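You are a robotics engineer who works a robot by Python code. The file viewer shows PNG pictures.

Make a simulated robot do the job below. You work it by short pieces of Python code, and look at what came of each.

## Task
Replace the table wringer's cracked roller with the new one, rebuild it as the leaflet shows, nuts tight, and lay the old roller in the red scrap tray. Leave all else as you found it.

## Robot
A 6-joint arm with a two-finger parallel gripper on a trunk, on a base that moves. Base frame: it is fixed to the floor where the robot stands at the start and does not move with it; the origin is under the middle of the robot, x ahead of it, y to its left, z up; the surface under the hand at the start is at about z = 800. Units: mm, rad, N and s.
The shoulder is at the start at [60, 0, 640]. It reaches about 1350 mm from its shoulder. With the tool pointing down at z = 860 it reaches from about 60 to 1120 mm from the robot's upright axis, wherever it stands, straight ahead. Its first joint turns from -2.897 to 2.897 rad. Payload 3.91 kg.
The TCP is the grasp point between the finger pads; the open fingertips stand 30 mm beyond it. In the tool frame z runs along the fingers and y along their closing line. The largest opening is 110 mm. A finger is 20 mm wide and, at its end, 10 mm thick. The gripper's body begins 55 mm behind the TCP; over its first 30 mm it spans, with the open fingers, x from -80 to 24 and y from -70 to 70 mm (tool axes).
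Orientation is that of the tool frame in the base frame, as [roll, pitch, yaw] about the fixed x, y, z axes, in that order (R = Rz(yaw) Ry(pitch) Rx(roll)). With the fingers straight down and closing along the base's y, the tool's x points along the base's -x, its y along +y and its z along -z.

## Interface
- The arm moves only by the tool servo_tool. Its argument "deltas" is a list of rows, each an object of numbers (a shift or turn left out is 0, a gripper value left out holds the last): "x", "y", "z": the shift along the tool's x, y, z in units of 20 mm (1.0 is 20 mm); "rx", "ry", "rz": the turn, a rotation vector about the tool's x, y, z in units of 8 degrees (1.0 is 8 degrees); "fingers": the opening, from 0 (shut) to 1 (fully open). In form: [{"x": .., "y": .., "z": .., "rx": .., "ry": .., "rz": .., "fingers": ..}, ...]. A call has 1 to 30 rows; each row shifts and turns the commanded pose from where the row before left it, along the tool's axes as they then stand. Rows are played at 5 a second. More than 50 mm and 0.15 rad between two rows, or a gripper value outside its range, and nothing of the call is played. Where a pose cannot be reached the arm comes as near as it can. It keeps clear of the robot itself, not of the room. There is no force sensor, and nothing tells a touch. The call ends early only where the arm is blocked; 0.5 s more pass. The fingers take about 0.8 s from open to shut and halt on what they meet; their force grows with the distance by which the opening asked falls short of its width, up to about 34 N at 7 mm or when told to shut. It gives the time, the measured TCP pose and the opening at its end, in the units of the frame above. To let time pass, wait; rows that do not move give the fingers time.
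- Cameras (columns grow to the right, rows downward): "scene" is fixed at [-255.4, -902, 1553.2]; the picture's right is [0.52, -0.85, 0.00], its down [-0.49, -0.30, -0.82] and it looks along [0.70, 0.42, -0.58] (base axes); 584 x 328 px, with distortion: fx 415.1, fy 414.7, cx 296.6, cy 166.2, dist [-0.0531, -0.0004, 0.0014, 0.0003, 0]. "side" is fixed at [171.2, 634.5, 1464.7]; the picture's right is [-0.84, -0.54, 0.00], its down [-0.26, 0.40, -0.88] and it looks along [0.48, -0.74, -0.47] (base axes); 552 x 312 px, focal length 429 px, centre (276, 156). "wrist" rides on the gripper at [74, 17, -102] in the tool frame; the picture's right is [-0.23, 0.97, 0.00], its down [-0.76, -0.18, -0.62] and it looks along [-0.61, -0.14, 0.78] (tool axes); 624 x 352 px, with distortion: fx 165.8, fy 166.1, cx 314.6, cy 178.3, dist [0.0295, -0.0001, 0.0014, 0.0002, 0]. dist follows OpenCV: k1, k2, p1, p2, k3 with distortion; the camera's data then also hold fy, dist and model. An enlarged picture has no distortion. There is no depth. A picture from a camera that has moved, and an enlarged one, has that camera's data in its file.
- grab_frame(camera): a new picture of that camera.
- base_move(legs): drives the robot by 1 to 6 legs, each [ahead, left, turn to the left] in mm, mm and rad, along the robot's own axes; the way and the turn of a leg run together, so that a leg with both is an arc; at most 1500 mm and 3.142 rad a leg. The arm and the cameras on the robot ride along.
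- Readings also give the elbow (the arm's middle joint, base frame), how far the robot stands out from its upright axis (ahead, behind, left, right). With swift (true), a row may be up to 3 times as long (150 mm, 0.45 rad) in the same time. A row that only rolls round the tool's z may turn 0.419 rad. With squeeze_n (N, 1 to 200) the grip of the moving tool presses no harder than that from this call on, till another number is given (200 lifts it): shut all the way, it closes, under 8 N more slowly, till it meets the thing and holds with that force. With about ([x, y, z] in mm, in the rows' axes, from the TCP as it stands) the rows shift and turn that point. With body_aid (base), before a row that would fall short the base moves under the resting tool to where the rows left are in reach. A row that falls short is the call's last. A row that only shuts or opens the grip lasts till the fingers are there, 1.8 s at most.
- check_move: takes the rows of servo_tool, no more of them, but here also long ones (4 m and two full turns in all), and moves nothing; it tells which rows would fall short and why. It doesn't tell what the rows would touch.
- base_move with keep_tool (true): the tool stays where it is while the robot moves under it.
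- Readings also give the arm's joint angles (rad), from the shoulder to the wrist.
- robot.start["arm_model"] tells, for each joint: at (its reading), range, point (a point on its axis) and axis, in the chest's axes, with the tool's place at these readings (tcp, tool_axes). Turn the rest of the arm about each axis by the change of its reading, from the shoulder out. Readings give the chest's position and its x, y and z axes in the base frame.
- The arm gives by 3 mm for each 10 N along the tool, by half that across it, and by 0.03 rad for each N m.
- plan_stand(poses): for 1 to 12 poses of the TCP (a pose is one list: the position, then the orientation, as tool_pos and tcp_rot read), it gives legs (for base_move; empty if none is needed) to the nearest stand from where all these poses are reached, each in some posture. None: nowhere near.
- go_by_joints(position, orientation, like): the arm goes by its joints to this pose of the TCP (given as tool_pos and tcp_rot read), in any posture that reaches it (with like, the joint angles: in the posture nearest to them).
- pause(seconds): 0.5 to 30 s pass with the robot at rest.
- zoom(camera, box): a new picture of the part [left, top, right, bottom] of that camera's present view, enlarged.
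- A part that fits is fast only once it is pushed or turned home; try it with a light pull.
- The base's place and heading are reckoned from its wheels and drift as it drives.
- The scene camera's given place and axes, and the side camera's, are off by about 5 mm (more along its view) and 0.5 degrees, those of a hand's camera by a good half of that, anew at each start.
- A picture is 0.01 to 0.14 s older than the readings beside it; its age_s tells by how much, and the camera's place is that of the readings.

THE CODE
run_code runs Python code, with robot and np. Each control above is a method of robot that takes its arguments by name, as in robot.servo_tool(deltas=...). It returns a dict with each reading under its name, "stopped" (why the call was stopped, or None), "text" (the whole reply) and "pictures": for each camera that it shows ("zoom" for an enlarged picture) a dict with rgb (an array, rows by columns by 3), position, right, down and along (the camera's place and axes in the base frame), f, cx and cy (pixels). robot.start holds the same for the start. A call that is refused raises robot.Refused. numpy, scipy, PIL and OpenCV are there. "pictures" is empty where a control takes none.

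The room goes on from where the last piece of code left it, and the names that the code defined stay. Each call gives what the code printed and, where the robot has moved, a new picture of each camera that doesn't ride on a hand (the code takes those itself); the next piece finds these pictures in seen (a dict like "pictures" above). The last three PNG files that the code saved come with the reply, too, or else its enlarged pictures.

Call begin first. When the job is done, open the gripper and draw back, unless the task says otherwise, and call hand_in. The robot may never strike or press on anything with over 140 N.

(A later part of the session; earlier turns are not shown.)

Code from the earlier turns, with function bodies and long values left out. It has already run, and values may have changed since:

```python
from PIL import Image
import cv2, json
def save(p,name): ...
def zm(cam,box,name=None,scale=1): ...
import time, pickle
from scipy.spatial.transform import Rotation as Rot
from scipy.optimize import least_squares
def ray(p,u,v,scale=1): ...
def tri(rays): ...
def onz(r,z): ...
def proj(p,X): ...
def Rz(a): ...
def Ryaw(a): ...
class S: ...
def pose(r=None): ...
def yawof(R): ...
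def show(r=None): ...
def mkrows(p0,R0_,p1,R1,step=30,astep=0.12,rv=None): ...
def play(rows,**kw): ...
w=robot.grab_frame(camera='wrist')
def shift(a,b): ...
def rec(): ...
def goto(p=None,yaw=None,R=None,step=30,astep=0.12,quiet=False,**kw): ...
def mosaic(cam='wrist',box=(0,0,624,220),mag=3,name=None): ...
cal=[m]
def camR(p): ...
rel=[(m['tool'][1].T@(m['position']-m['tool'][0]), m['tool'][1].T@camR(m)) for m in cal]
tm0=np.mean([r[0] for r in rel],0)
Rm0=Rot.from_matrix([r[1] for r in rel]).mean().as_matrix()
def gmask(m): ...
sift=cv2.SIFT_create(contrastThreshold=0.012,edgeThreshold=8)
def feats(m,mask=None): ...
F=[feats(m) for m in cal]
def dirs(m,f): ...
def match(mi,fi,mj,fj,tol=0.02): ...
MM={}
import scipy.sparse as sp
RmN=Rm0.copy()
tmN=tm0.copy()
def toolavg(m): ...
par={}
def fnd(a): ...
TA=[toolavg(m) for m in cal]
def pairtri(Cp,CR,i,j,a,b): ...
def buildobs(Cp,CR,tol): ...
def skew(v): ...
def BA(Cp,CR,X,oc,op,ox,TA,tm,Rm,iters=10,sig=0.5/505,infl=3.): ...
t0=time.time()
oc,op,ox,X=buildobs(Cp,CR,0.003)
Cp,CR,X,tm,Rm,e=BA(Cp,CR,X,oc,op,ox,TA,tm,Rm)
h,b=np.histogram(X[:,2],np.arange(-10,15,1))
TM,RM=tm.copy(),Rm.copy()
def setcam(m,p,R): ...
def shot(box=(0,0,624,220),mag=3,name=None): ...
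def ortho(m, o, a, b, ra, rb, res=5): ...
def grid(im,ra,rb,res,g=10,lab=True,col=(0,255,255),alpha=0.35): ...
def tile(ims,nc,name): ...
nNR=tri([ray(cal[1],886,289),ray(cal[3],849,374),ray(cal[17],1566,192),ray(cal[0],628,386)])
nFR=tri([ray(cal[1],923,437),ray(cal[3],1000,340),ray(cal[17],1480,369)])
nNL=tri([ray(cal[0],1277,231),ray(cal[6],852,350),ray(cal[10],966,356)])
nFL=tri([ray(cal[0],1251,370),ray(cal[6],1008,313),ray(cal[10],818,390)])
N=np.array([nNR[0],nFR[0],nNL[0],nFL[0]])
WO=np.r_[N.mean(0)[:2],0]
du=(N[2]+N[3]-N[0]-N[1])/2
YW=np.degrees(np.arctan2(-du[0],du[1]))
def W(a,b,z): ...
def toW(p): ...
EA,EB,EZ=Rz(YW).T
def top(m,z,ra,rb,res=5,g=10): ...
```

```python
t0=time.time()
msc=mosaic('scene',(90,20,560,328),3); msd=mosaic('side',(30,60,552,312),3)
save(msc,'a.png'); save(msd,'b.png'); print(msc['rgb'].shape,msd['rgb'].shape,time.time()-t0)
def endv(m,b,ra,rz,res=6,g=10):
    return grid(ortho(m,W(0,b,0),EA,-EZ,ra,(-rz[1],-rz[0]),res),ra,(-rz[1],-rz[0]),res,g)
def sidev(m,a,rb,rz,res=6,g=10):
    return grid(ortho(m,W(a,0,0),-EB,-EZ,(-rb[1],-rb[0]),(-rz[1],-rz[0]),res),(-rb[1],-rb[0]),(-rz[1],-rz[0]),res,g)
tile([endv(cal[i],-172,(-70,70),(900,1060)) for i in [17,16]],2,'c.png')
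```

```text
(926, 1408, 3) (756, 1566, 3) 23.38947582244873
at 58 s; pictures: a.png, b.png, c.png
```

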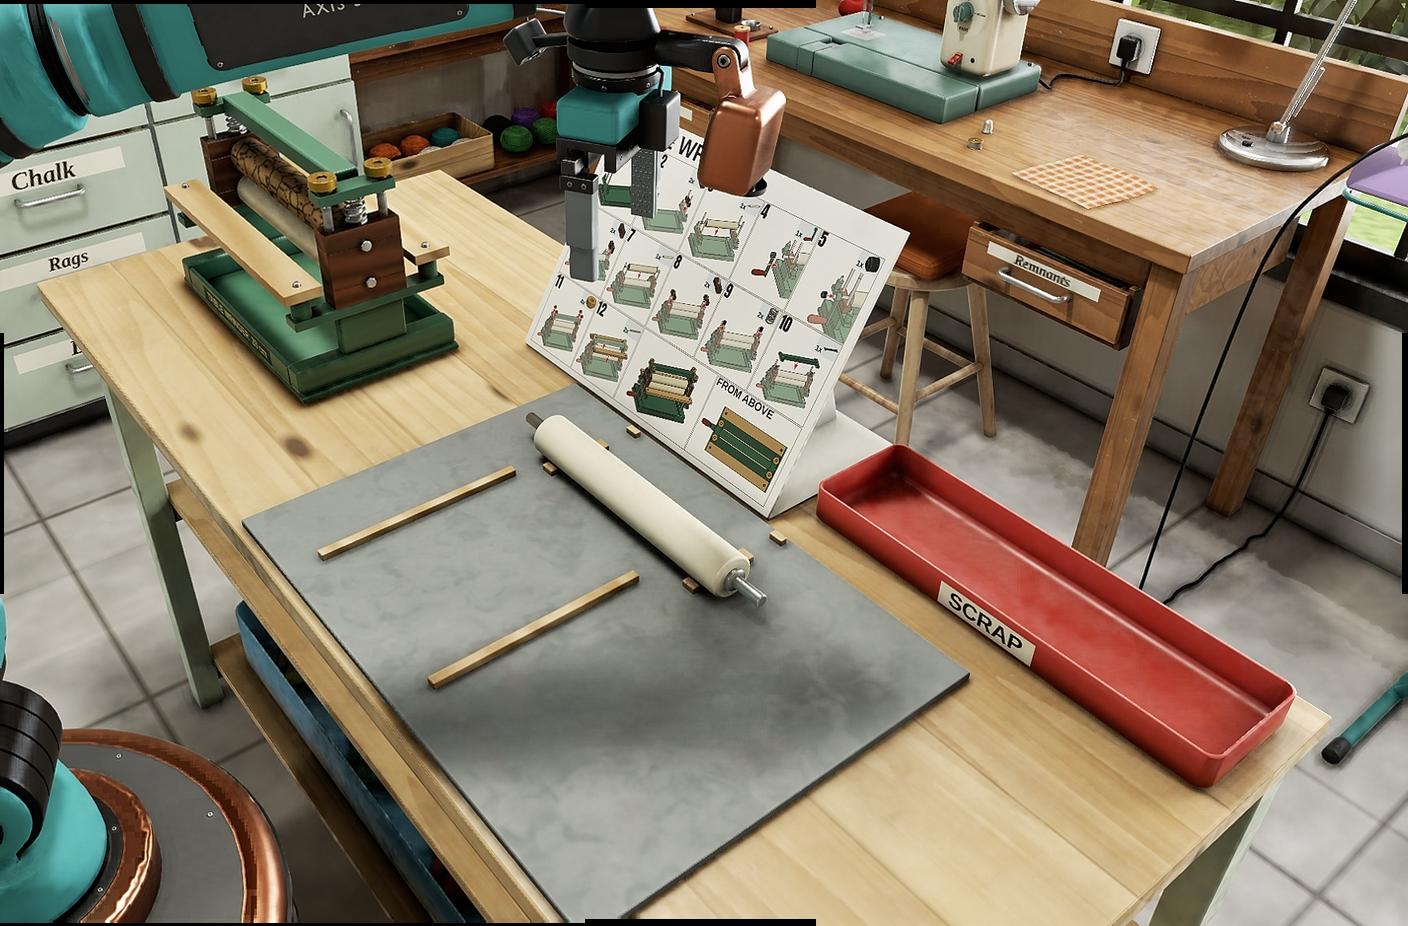

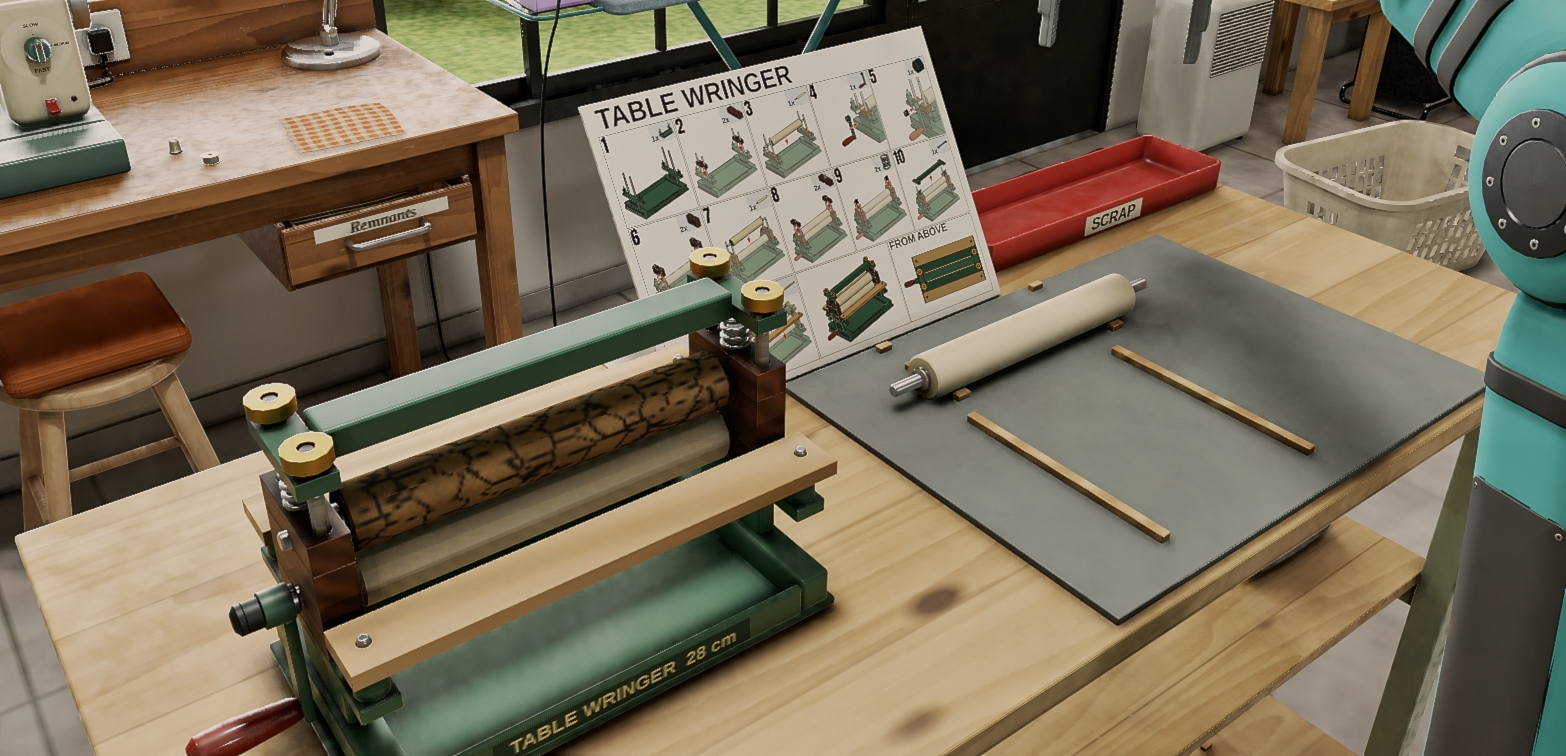

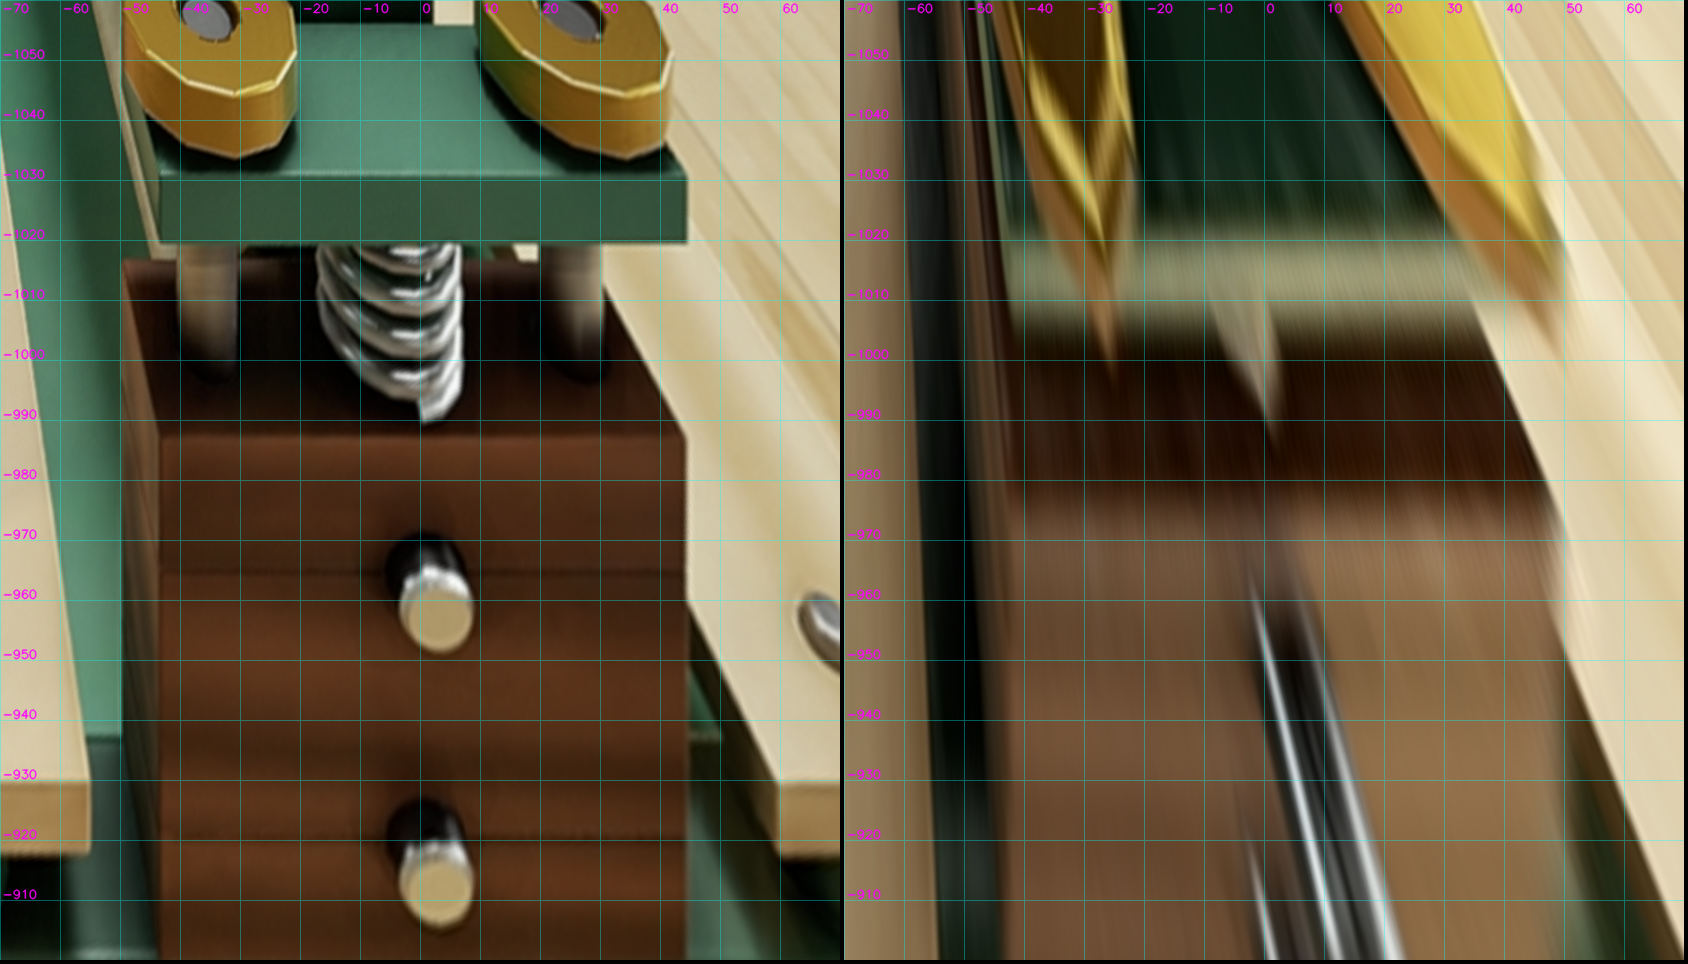

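```python
def T3(*a): 
    P,e=tri([ray(cal[i],u,v) for i,u,v in a]); print(toW(P),e); return P
L=dict(NR=W(-32,-160,1046),FR=W(32,-160,1046),NL=W(-32,160,1046),FL=W(32,160,1046))
L['pegNR']=T3((1,871,137),(3,795,322),(0,664,252),(17,1383,50))
L['pegFR']=T3((3,1057,256),(0,762,457),(17,1300,374))
L['pegNL']=T3((0,1185,107),(6,796,304),(10,1030,270))
L['matNL']=T3((0,398,32),(3,739,483))
L['matFR']=T3((17,530,540),(19,951,561),(1,343,565))
L['matNR']=T3((17,128,104),(19,591,484))
L['matFL']=T3((1,786,468),(17,1016,438))
L['lfBL']=T3((1,893,453),(3,1139,268))
L['tbNL']=T3((6,522,105),(10,1212,351))
L['tbFL']=T3((10,618,487),(1,1400,498),(17,1636,474))
def fitfixed(m,obs):
    P=np.array([L[k] for k in obs]);uv=np.array(list(obs.values()),float);p0=m['position'].copy();R0_=camR(m)
    def f(x):
        q=dict(f=m['f'],cx=m['cx'],cy=m['cy']);setcam(q,p0+x[:3],Rot.from_rotvec(x[3:]/1000).as_matrix()@R0_)
        return np.r_[(proj(q,P)-uv).ravel()/0.7,x[:3]/8,x[3:]/10]
    s=least_squares(f,np.zeros(6),loss='soft_l1');print(s.x,(s.fun[:-6]*.7).reshape(-1,2).T)
    return p0+s.x[:3],Rot.from_rotvec(s.x[3:]/1000).as_matrix()@R0_
FIX={}
FIX['scene']=fitfixed(msc,dict(NL=(203,93),FL=(255,81),NR=(320,177),FR=(377,162),pegNR=(296,284),pegNL=(185,185),pegFR=(425,244),matNL=(243,522),matFR=(969,674),lfBL=(526,344),tbNL=(38,285),tbFL=(440,170)))
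FIX['side']=fitfixed(msd,dict(FL=(269,396),NL=(305,447),FR=(709,257),NR=(762,291),pegNL=(363,638),pegNR=(799,450),matNL=(1117,619),matFR=(1155,234),tbFL=(16,535)))
setcam(msc,*FIX['scene']);setcam(msd,*FIX['side'])
print('leaf TR',toW(tri([ray(msc,909,232),ray(msd,920,27)])[0]),'BR',toW(tri([ray(msc,767,517),ray(msd,1000,296)])[0]))
Image.fromarray(top(cal[17],804,(-260,260),(-900,-200),2,20)).save('a.png')
Image.fromarray(top(cal[18],811,(-260,260),(-900,-200),2,20)).save('b.png')
Image.fromarray(top(msc,845,(-100,400),(-1250,-600),2,20)).save('c.png')
```

```text
[ -77.79 -159.94  937.31] [0.26, 0.71, 0.39, 0.41]
[  78.54 -160.12  937.41] [0.59, 0.55, 0.06]
[-77.88 160.25 937.02] [0.35, 0.63, 0.6]
[-236.97 -335.45  801.38] [0.18, 0.18]
[ 161.89 -881.16  815.41] [1.29, 3.35, 2.08]
[-232.42 -895.77  804.82] [0.43, 0.43]
[ 161.17 -330.23  804.66] [0.19, 0.19]
[ 170.55 -217.68  802.2 ] [0.98, 0.98]
[-253.45  298.73  797.  ] [0.94, 0.94]
[352.99 304.86 800.71] [1.52, 0.94, 0.65]
[  9.09   2.25 -12.3   -1.09   3.96   6.07] [[ 0.34 -0.94  1.24  0.41  0.02 -0.19  1.03 -1.17 -3.96  2.47 -1.53  0.54]
 [-1.97 -0.81 -0.2   0.05  0.23  0.88  0.4   4.32 -8.56  0.24  0.35 -0.2 ]]
[-0.6   3.29 -2.9  -4.52 -6.22 -3.06] [[ 0.57  0.96 -0.09 -0.7  -0.37  0.01 -0.43  0.22 -0.04]
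 [-0.06 -1.49 -0.2  -1.    0.67  0.62  4.48 -1.21  0.41]]
leaf TR [ 319.61 -633.38 1065.87] BR [ 170.59 -633.21  806.22]
at 58 s; pictures: a.png, b.png, c.png
```

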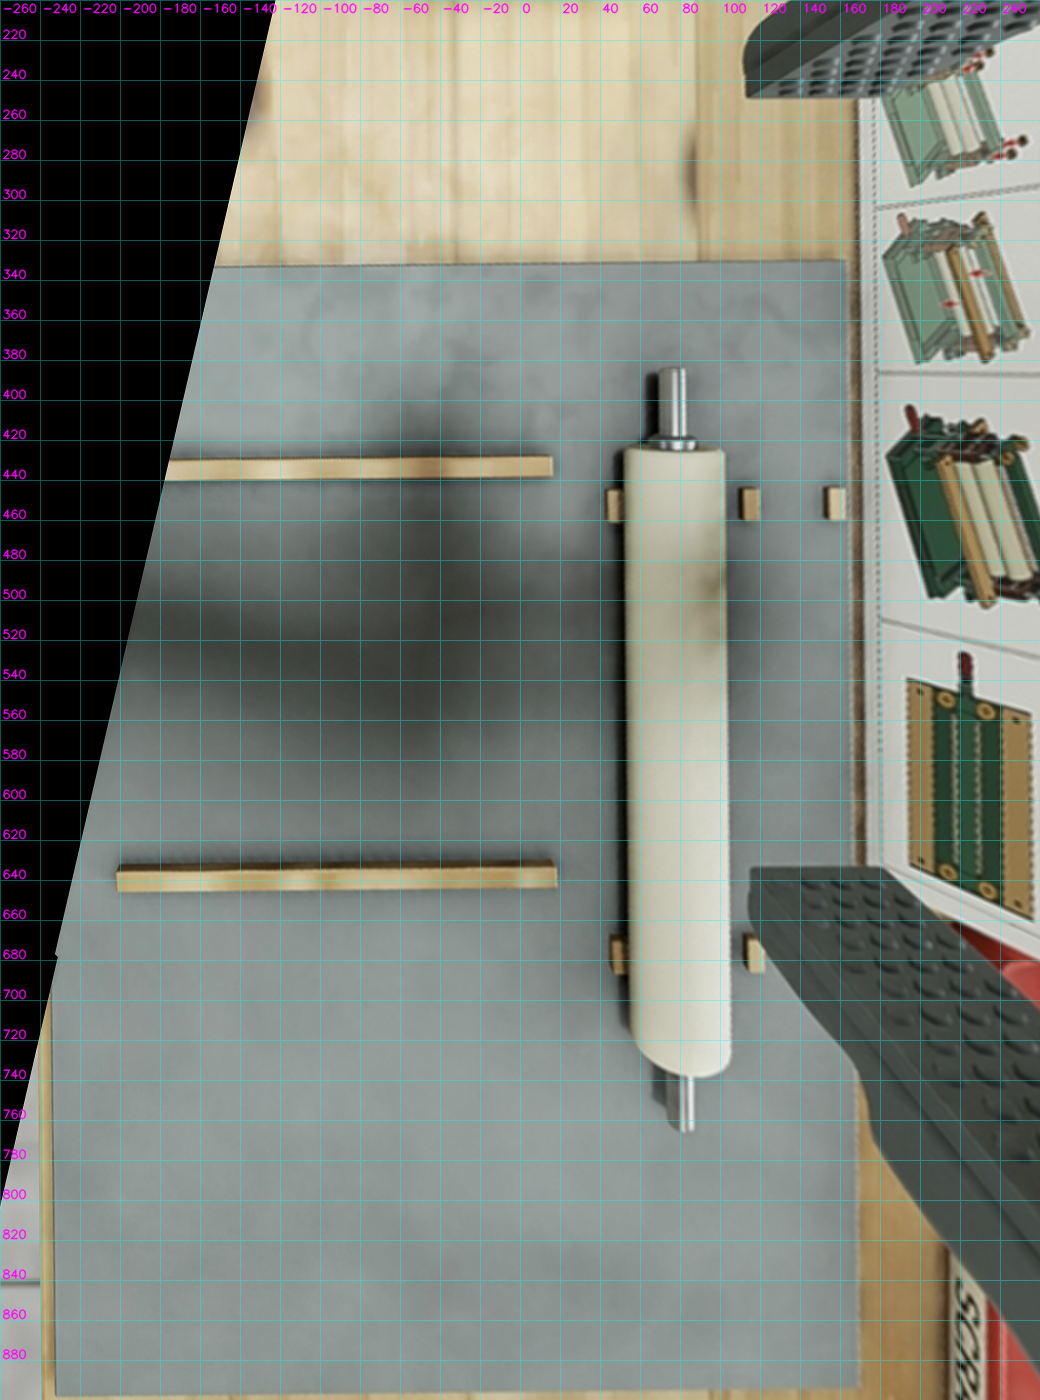

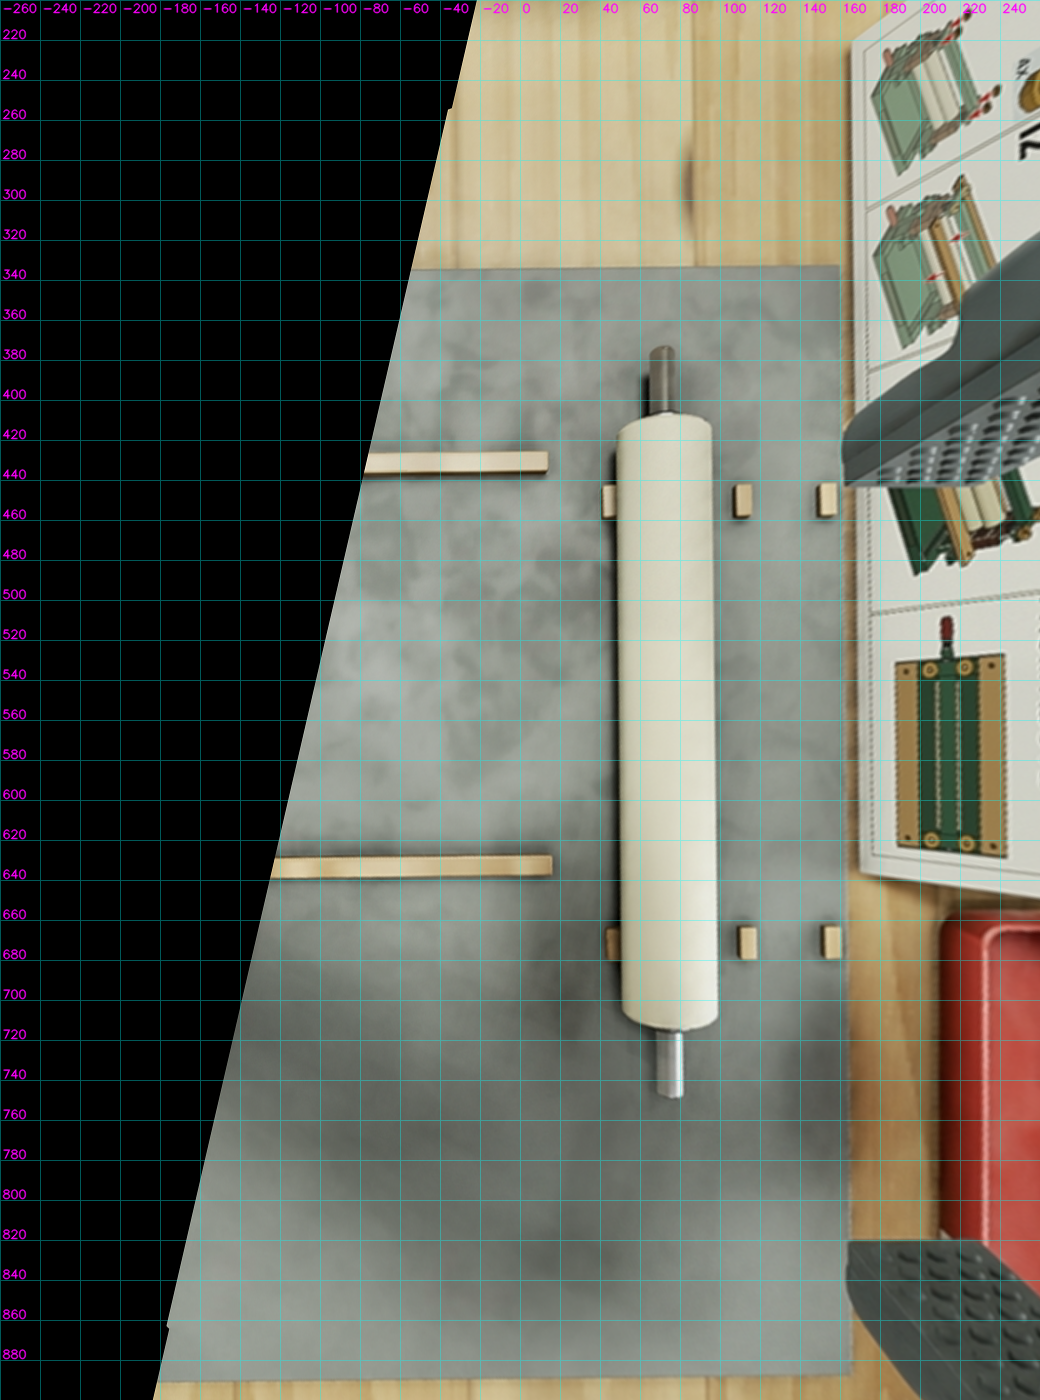

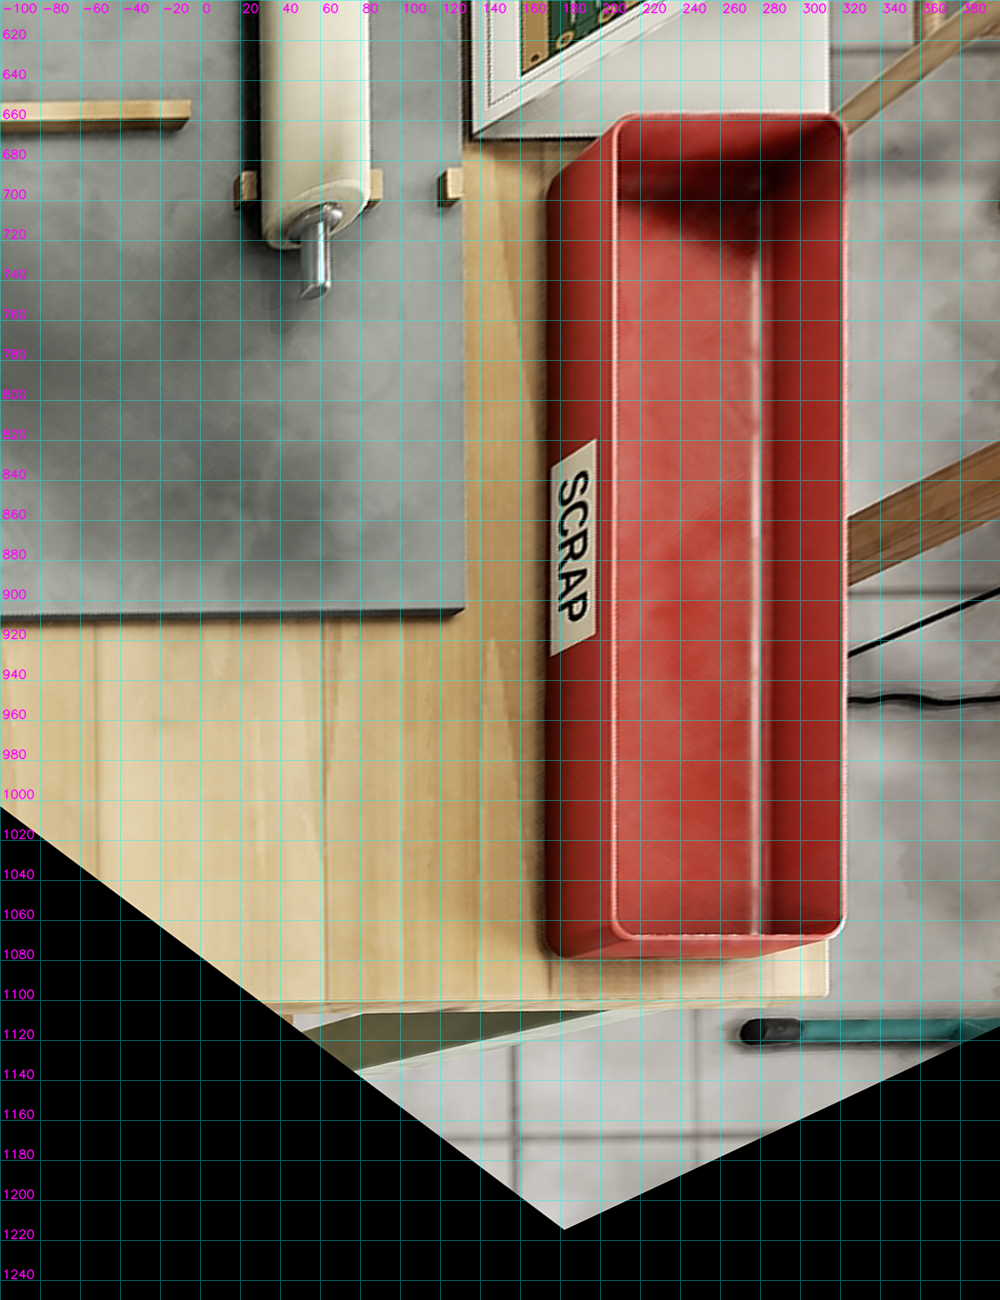

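```python
L['matFR']=W(168.5,-893,804); L['matNL']=W(-238,-335,804)
msc2=dict(msc);msd2=dict(msd)
for m,k in((msc2,'scene'),(msd2,'side')):
    q=robot.start['pictures'][k]; setcam(m,q['position'],camR(q))
FIX['scene']=fitfixed(msc2,dict(NL=(203,93),FL=(255,81),NR=(320,177),FR=(377,162),pegNR=(296,284),pegNL=(185,185),pegFR=(425,244),matNL=(243,522),matFR=(969,674),lfBL=(526,344),tbNL=(38,285),tbFL=(440,170)))
FIX['side']=fitfixed(msd2,dict(FL=(269,396),NL=(305,447),FR=(709,257),NR=(762,291),pegNL=(363,638),pegNR=(799,450),matNL=(1117,619),matFR=(1155,234),tbFL=(16,535)))
setcam(msc,*FIX['scene']);setcam(msd,*FIX['side'])
def look(cam,P,mag=6,name=None,scale=2):
    q=dict(robot.start['pictures'][cam]); setcam(q,*FIX[cam]); u,v=proj(q,P)[0]
    Wd,H={'scene':(584,328),'side':(552,312)}[cam]; tw,th=Wd/mag,H/mag
    x=min(max(u-tw/2,0),Wd-tw);y=min(max(v-th/2,0),H-th)
    p=zm(cam,[round(x),round(y),round(x+tw),round(y+th)],name,scale); setcam(p,*FIX[cam]); return p
goto([400,-500,1100],-58.4)
p,R=pose()
q=look('scene',p+[0,0,80],2)
im=grid(ortho(q,p,-R[:,0],R[:,2],(-160,260),(-280,60),3),(-160,260),(-280,60),3,20); Image.fromarray(im).save('a.png')
goto([400,-500,1100],31.6)
p,R=pose()
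q=look('scene',p+[0,0,20],4)
im=grid(ortho(q,p,-R[:,1],R[:,2],(-120,120),(-120,60),5),(-120,120),(-120,60),5,10); Image.fromarray(im).save('b.png')
```

```text
[-0.38 -5.84 -3.67 -2.57  5.1   4.81] [[ 0.85 -0.94  0.98 -0.49  0.05  0.48 -0.39 -1.82  0.76  0.05  0.27 -1.13]
 [-0.82  0.37  0.64  0.98 -0.18  1.11  0.3  -0.8   0.1  -0.96 -0.39 -0.33]]
[ 0.52  2.03  0.07 -0.69 -4.38 -4.03] [[ 0.34  0.88 -0.53 -1.09 -0.04 -0.27  0.2   0.1   0.02]
 [ 0.64 -0.49 -0.9  -1.5   1.21 -0.1   1.28  0.14 -0.22]]
cmd [ 400. -500. 1100.] yaw -58.4 err [ 2.3  -0.5   1.4   2.05  4.3   0.68] open 110.2 j6 0.045
cmd [ 400. -500. 1100.] yaw 31.6 err [ 3.4  -0.4   1.9   4.43  1.56  4.07] open 110.2 j6 -1.525
at 63 s; pictures: scene, side, a.png, b.png
```

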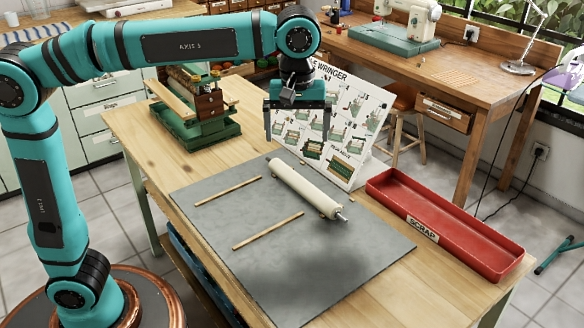

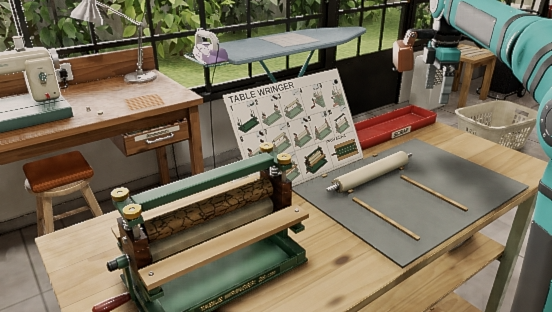

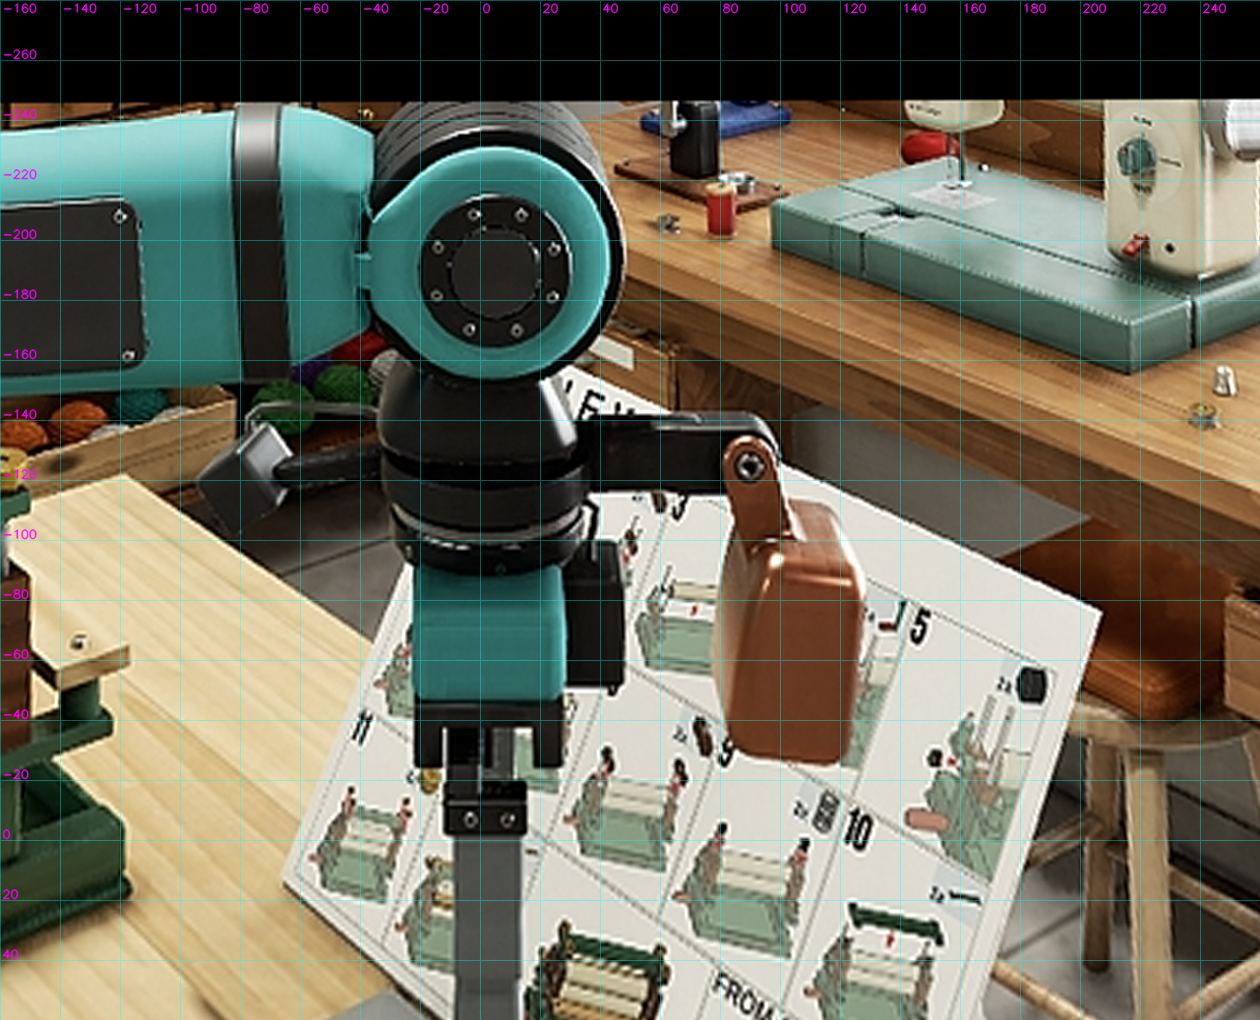

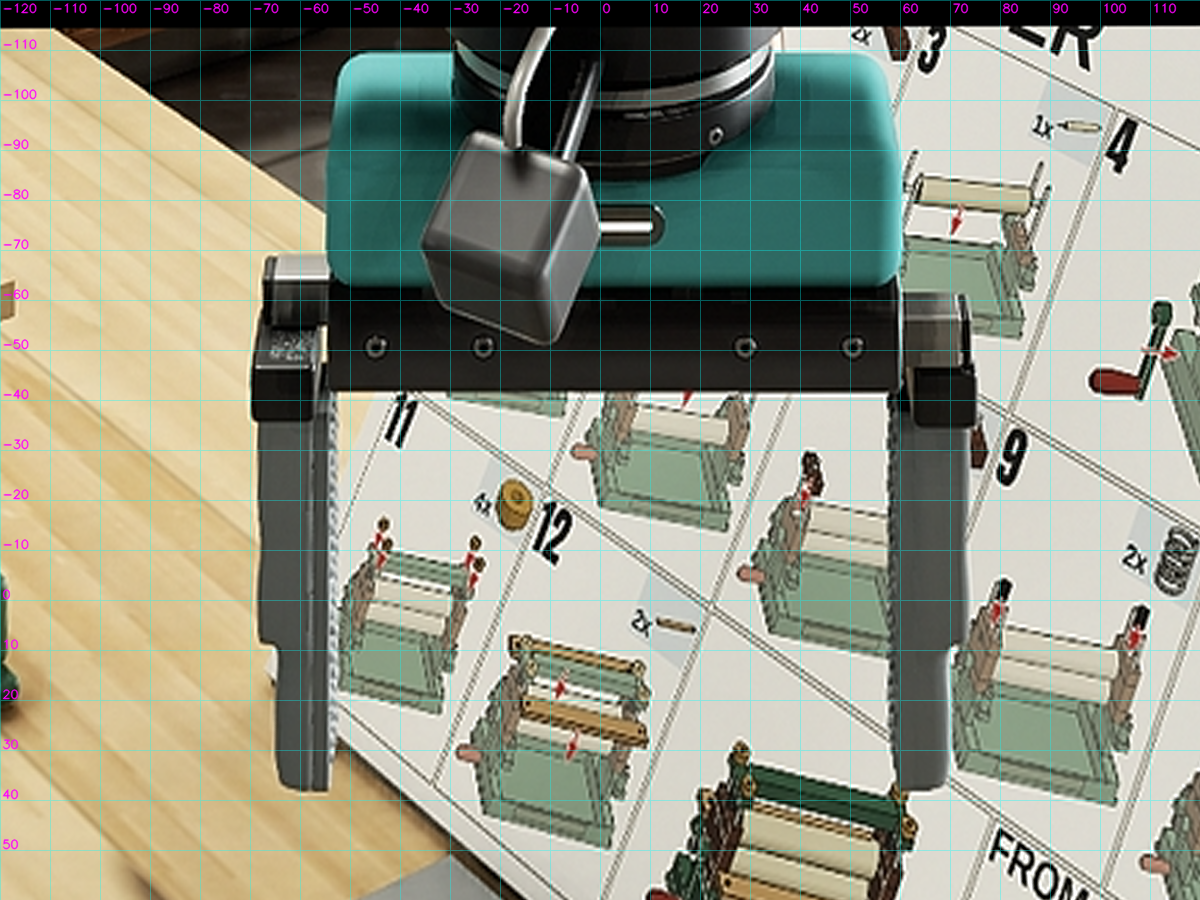

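```python
goto(W(0,-320,1120),YW+90)
goto(W(0,-320,1020))
mE=shot((210,40,420,215),6,'a.png')
Image.fromarray(endv(mE,-173,(-60,60),(950,1070),8)).save('b.png')
goto(W(0,-320,1130)); goto(W(-170,-130,1130),YW); goto(W(-180,-130,1030))
mF=shot((210,60,420,215),6)
tile([sidev(mF,-44,(-185,-100),(950,1070),8),sidev(mF,-15,(-185,-100),(950,1070),8)],2,'c.png')
```

```text
cmd [ 556.07 -192.6  1120.  ] yaw 68.5 err [ 2.13  0.2   1.5  -1.27  2.22 -1.98] open 110.2 j6 -1.562
cmd [ 556.07 -192.6  1020.  ] yaw 68.5 err [ 0.93 -0.8   0.5   3.94 -0.92 -2.98] open 110.2 j6 -1.569
cmd [ 556.07 -192.6  1130.  ] yaw 68.5 err [ 2.53 -0.    1.    3.94 -0.92 -2.98] open 110.2 j6 -1.564
cmd [ 467.53   46.48 1130.  ] yaw -21.5 err [ 1.07  2.22  1.5  -1.28 -1.64  0.63] open 110.2 j6 0.49
cmd [ 458.22   50.15 1030.  ] yaw -21.5 err [ 1.78  0.95  1.3  -0.92 -0.71  2.63] open 110.2 j6 0.499
at 74 s; pictures: scene, side, a.png, b.png, c.png
```

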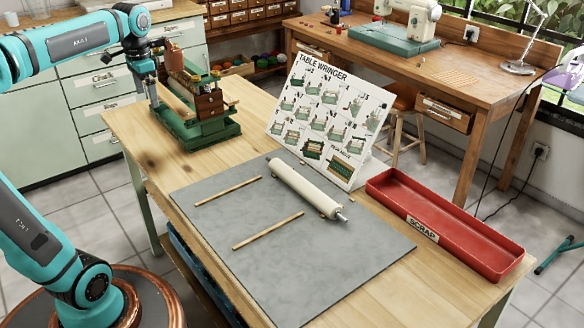

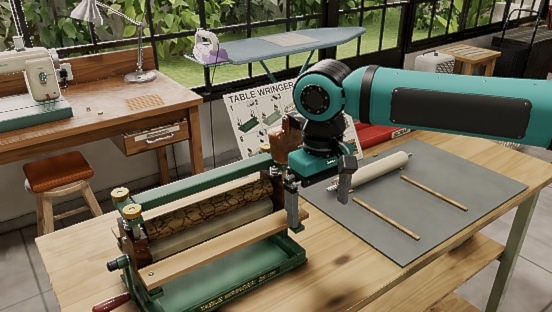

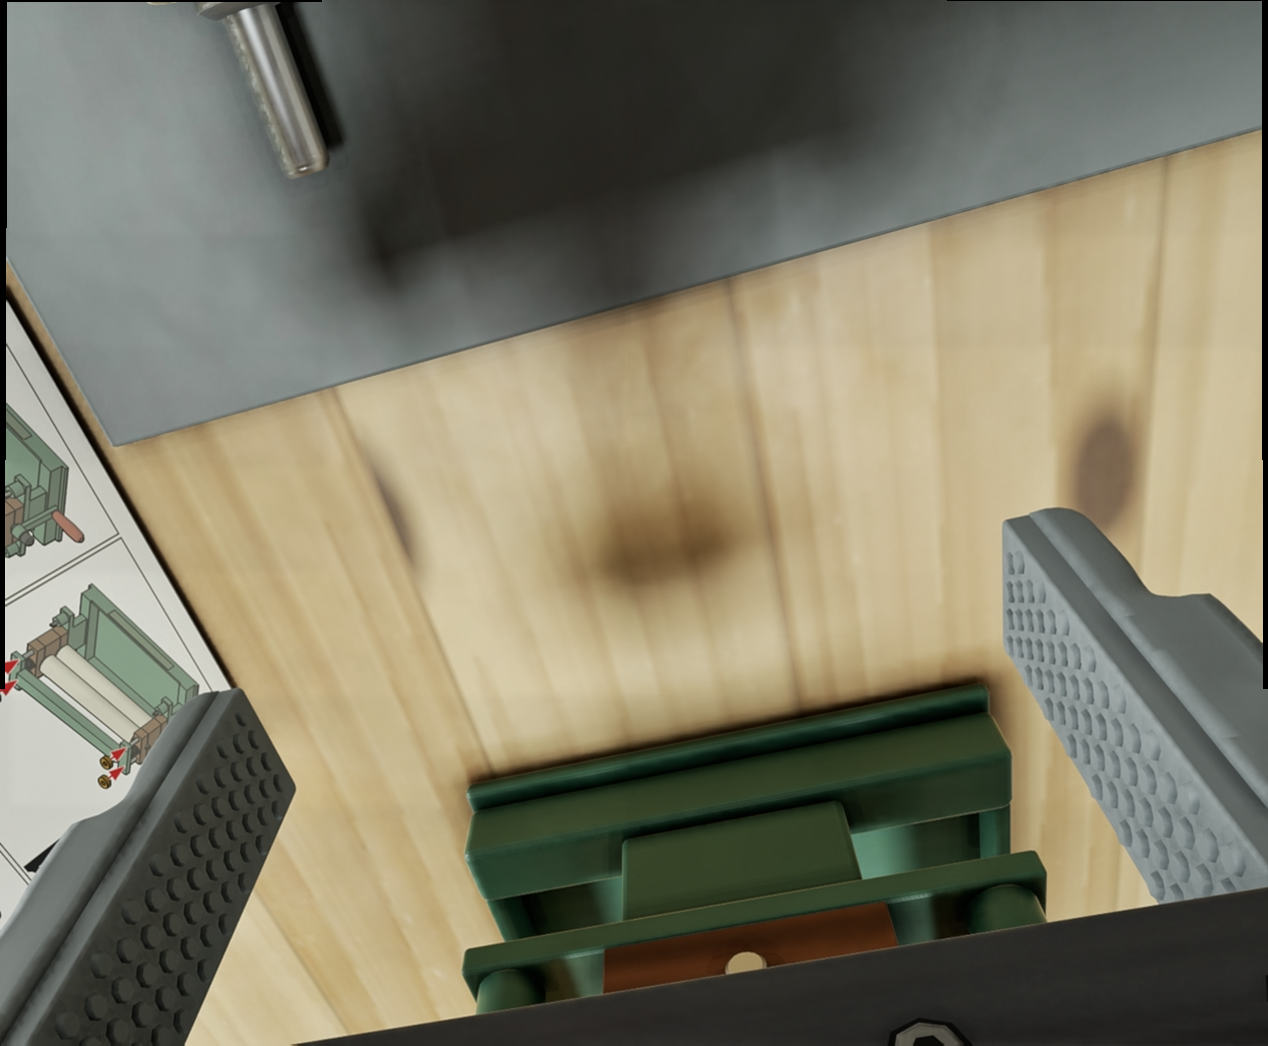

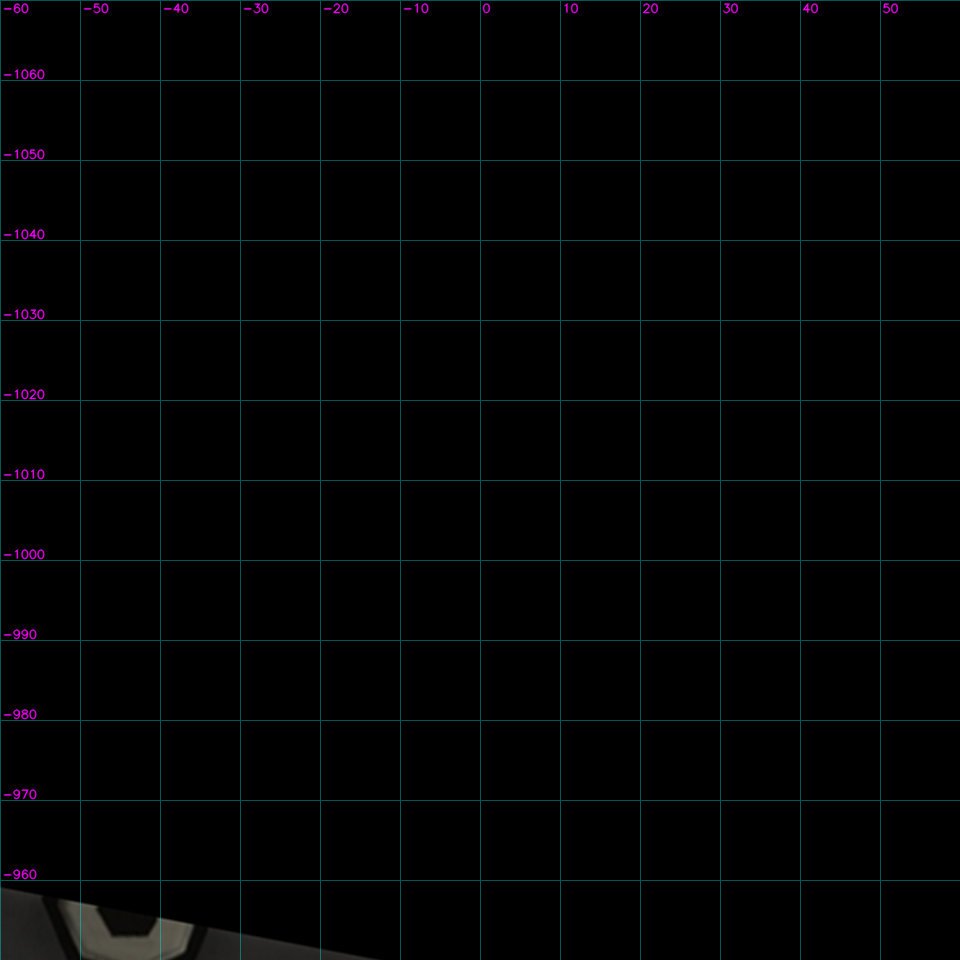

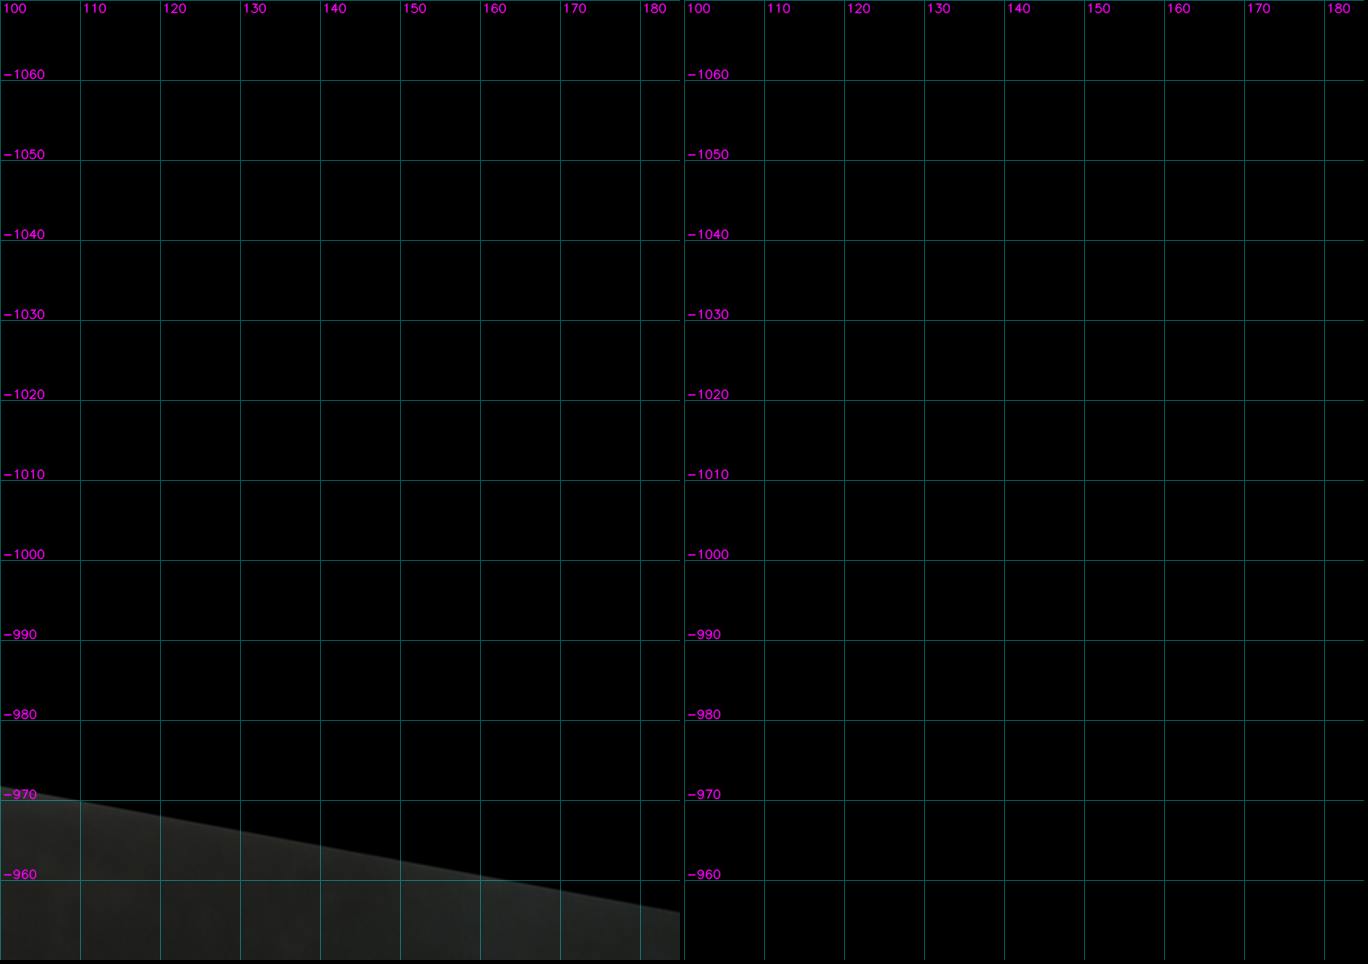

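```python
def toolray(m,u,v,scale=1):
    u=(u+.5)/scale-.5;v=(v+.5)/scale-.5
    d=RM@np.array([(u-m['cx'])/m['f'],(v-m['cy'])/m['f'],1]); return TM.copy(),d/np.linalg.norm(d)
for (u,v),y in [((1003,522),55.1),((1003,638),55.1),((243,688),-55.1),((296,789),-55.1)]:
    o,d=toolray(mE,u,v); print(o+d*(y-o[1])/d[1], o+d*(30-o[2])/d[2])
def wlook(P,size=(104,58),mag=6,name=None):
    p,R=pose(); q=dict(w['pictures']['wrist']); setcam(q,p+R@TM,R@RM); u,v=proj(q,P)[0]
    u=np.clip(u,size[0]/2,624-size[0]/2);v=np.clip(v,size[1]/2,352-size[1]/2)
    return shot((u-size[0]/2,v-size[1]/2,u+size[0]/2,v+size[1]/2),mag,name)
goto(W(-180,-190,1030)); goto(W(-180,-190,1010),YW-90)
mF=wlook(W(-32,-150,1010),(190,160),6,'a.png')
tile([sidev(mF,-44,(-185,-100),(950,1070),8),sidev(mF,-15,(-185,-100),(950,1070),8)],2,'b.png')
goto(W(-180,-300,1030),YW); goto(W(40,-300,1030)); goto(W(40,-300,1000))
mE=wlook(W(0,-173,1010),(190,160),6)
Image.fromarray(endv(mE,-173,(-60,60),(950,1070),8)).save('c.png')
print(toW(mE['position']),toW(mF['position']))
```

```text
[10.89 55.1  25.57] [ 8.77 56.34 30.  ]
[-6.76 55.1  25.98] [-9.23 56.22 30.  ]
[  9.64 -55.1   28.3 ] [  8.83 -56.07  30.  ]
[ -9.11 -55.1   27.52] [-10.66 -56.52  30.  ]
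cmd [ 436.24   -5.68 1030.  ] yaw -21.5 err [ 0.36  1.78  1.2   1.48 -0.58  1.63] open 110.2 j6 0.361
cmd [ 436.24   -5.68 1010.  ] yaw -111.5 err [ 0.56 -0.72  2.6  -3.94  0.92 -0.57] open 110.2 j6 1.932
cmd [ 395.92 -108.02 1030.  ] yaw -21.5 err [1.08 0.52 2.6  2.21 1.28 3.63] open 110.2 j6 0.058
cmd [ 600.62 -188.65 1030.  ] yaw -21.5 err [0.38 1.55 1.   2.94 3.14 3.63] open 110.2 j6 0.035
cmd [ 600.62 -188.65 1000.  ] yaw -21.5 err [ 1.68 -0.55  2.2   2.94  3.14  3.63] open 110.2 j6 0.035
[ -30.14 -280.68 1104.92] [-160.66 -118.18 1114.14]
at 84 s; pictures: scene, side, a.png, b.png, c.png
```

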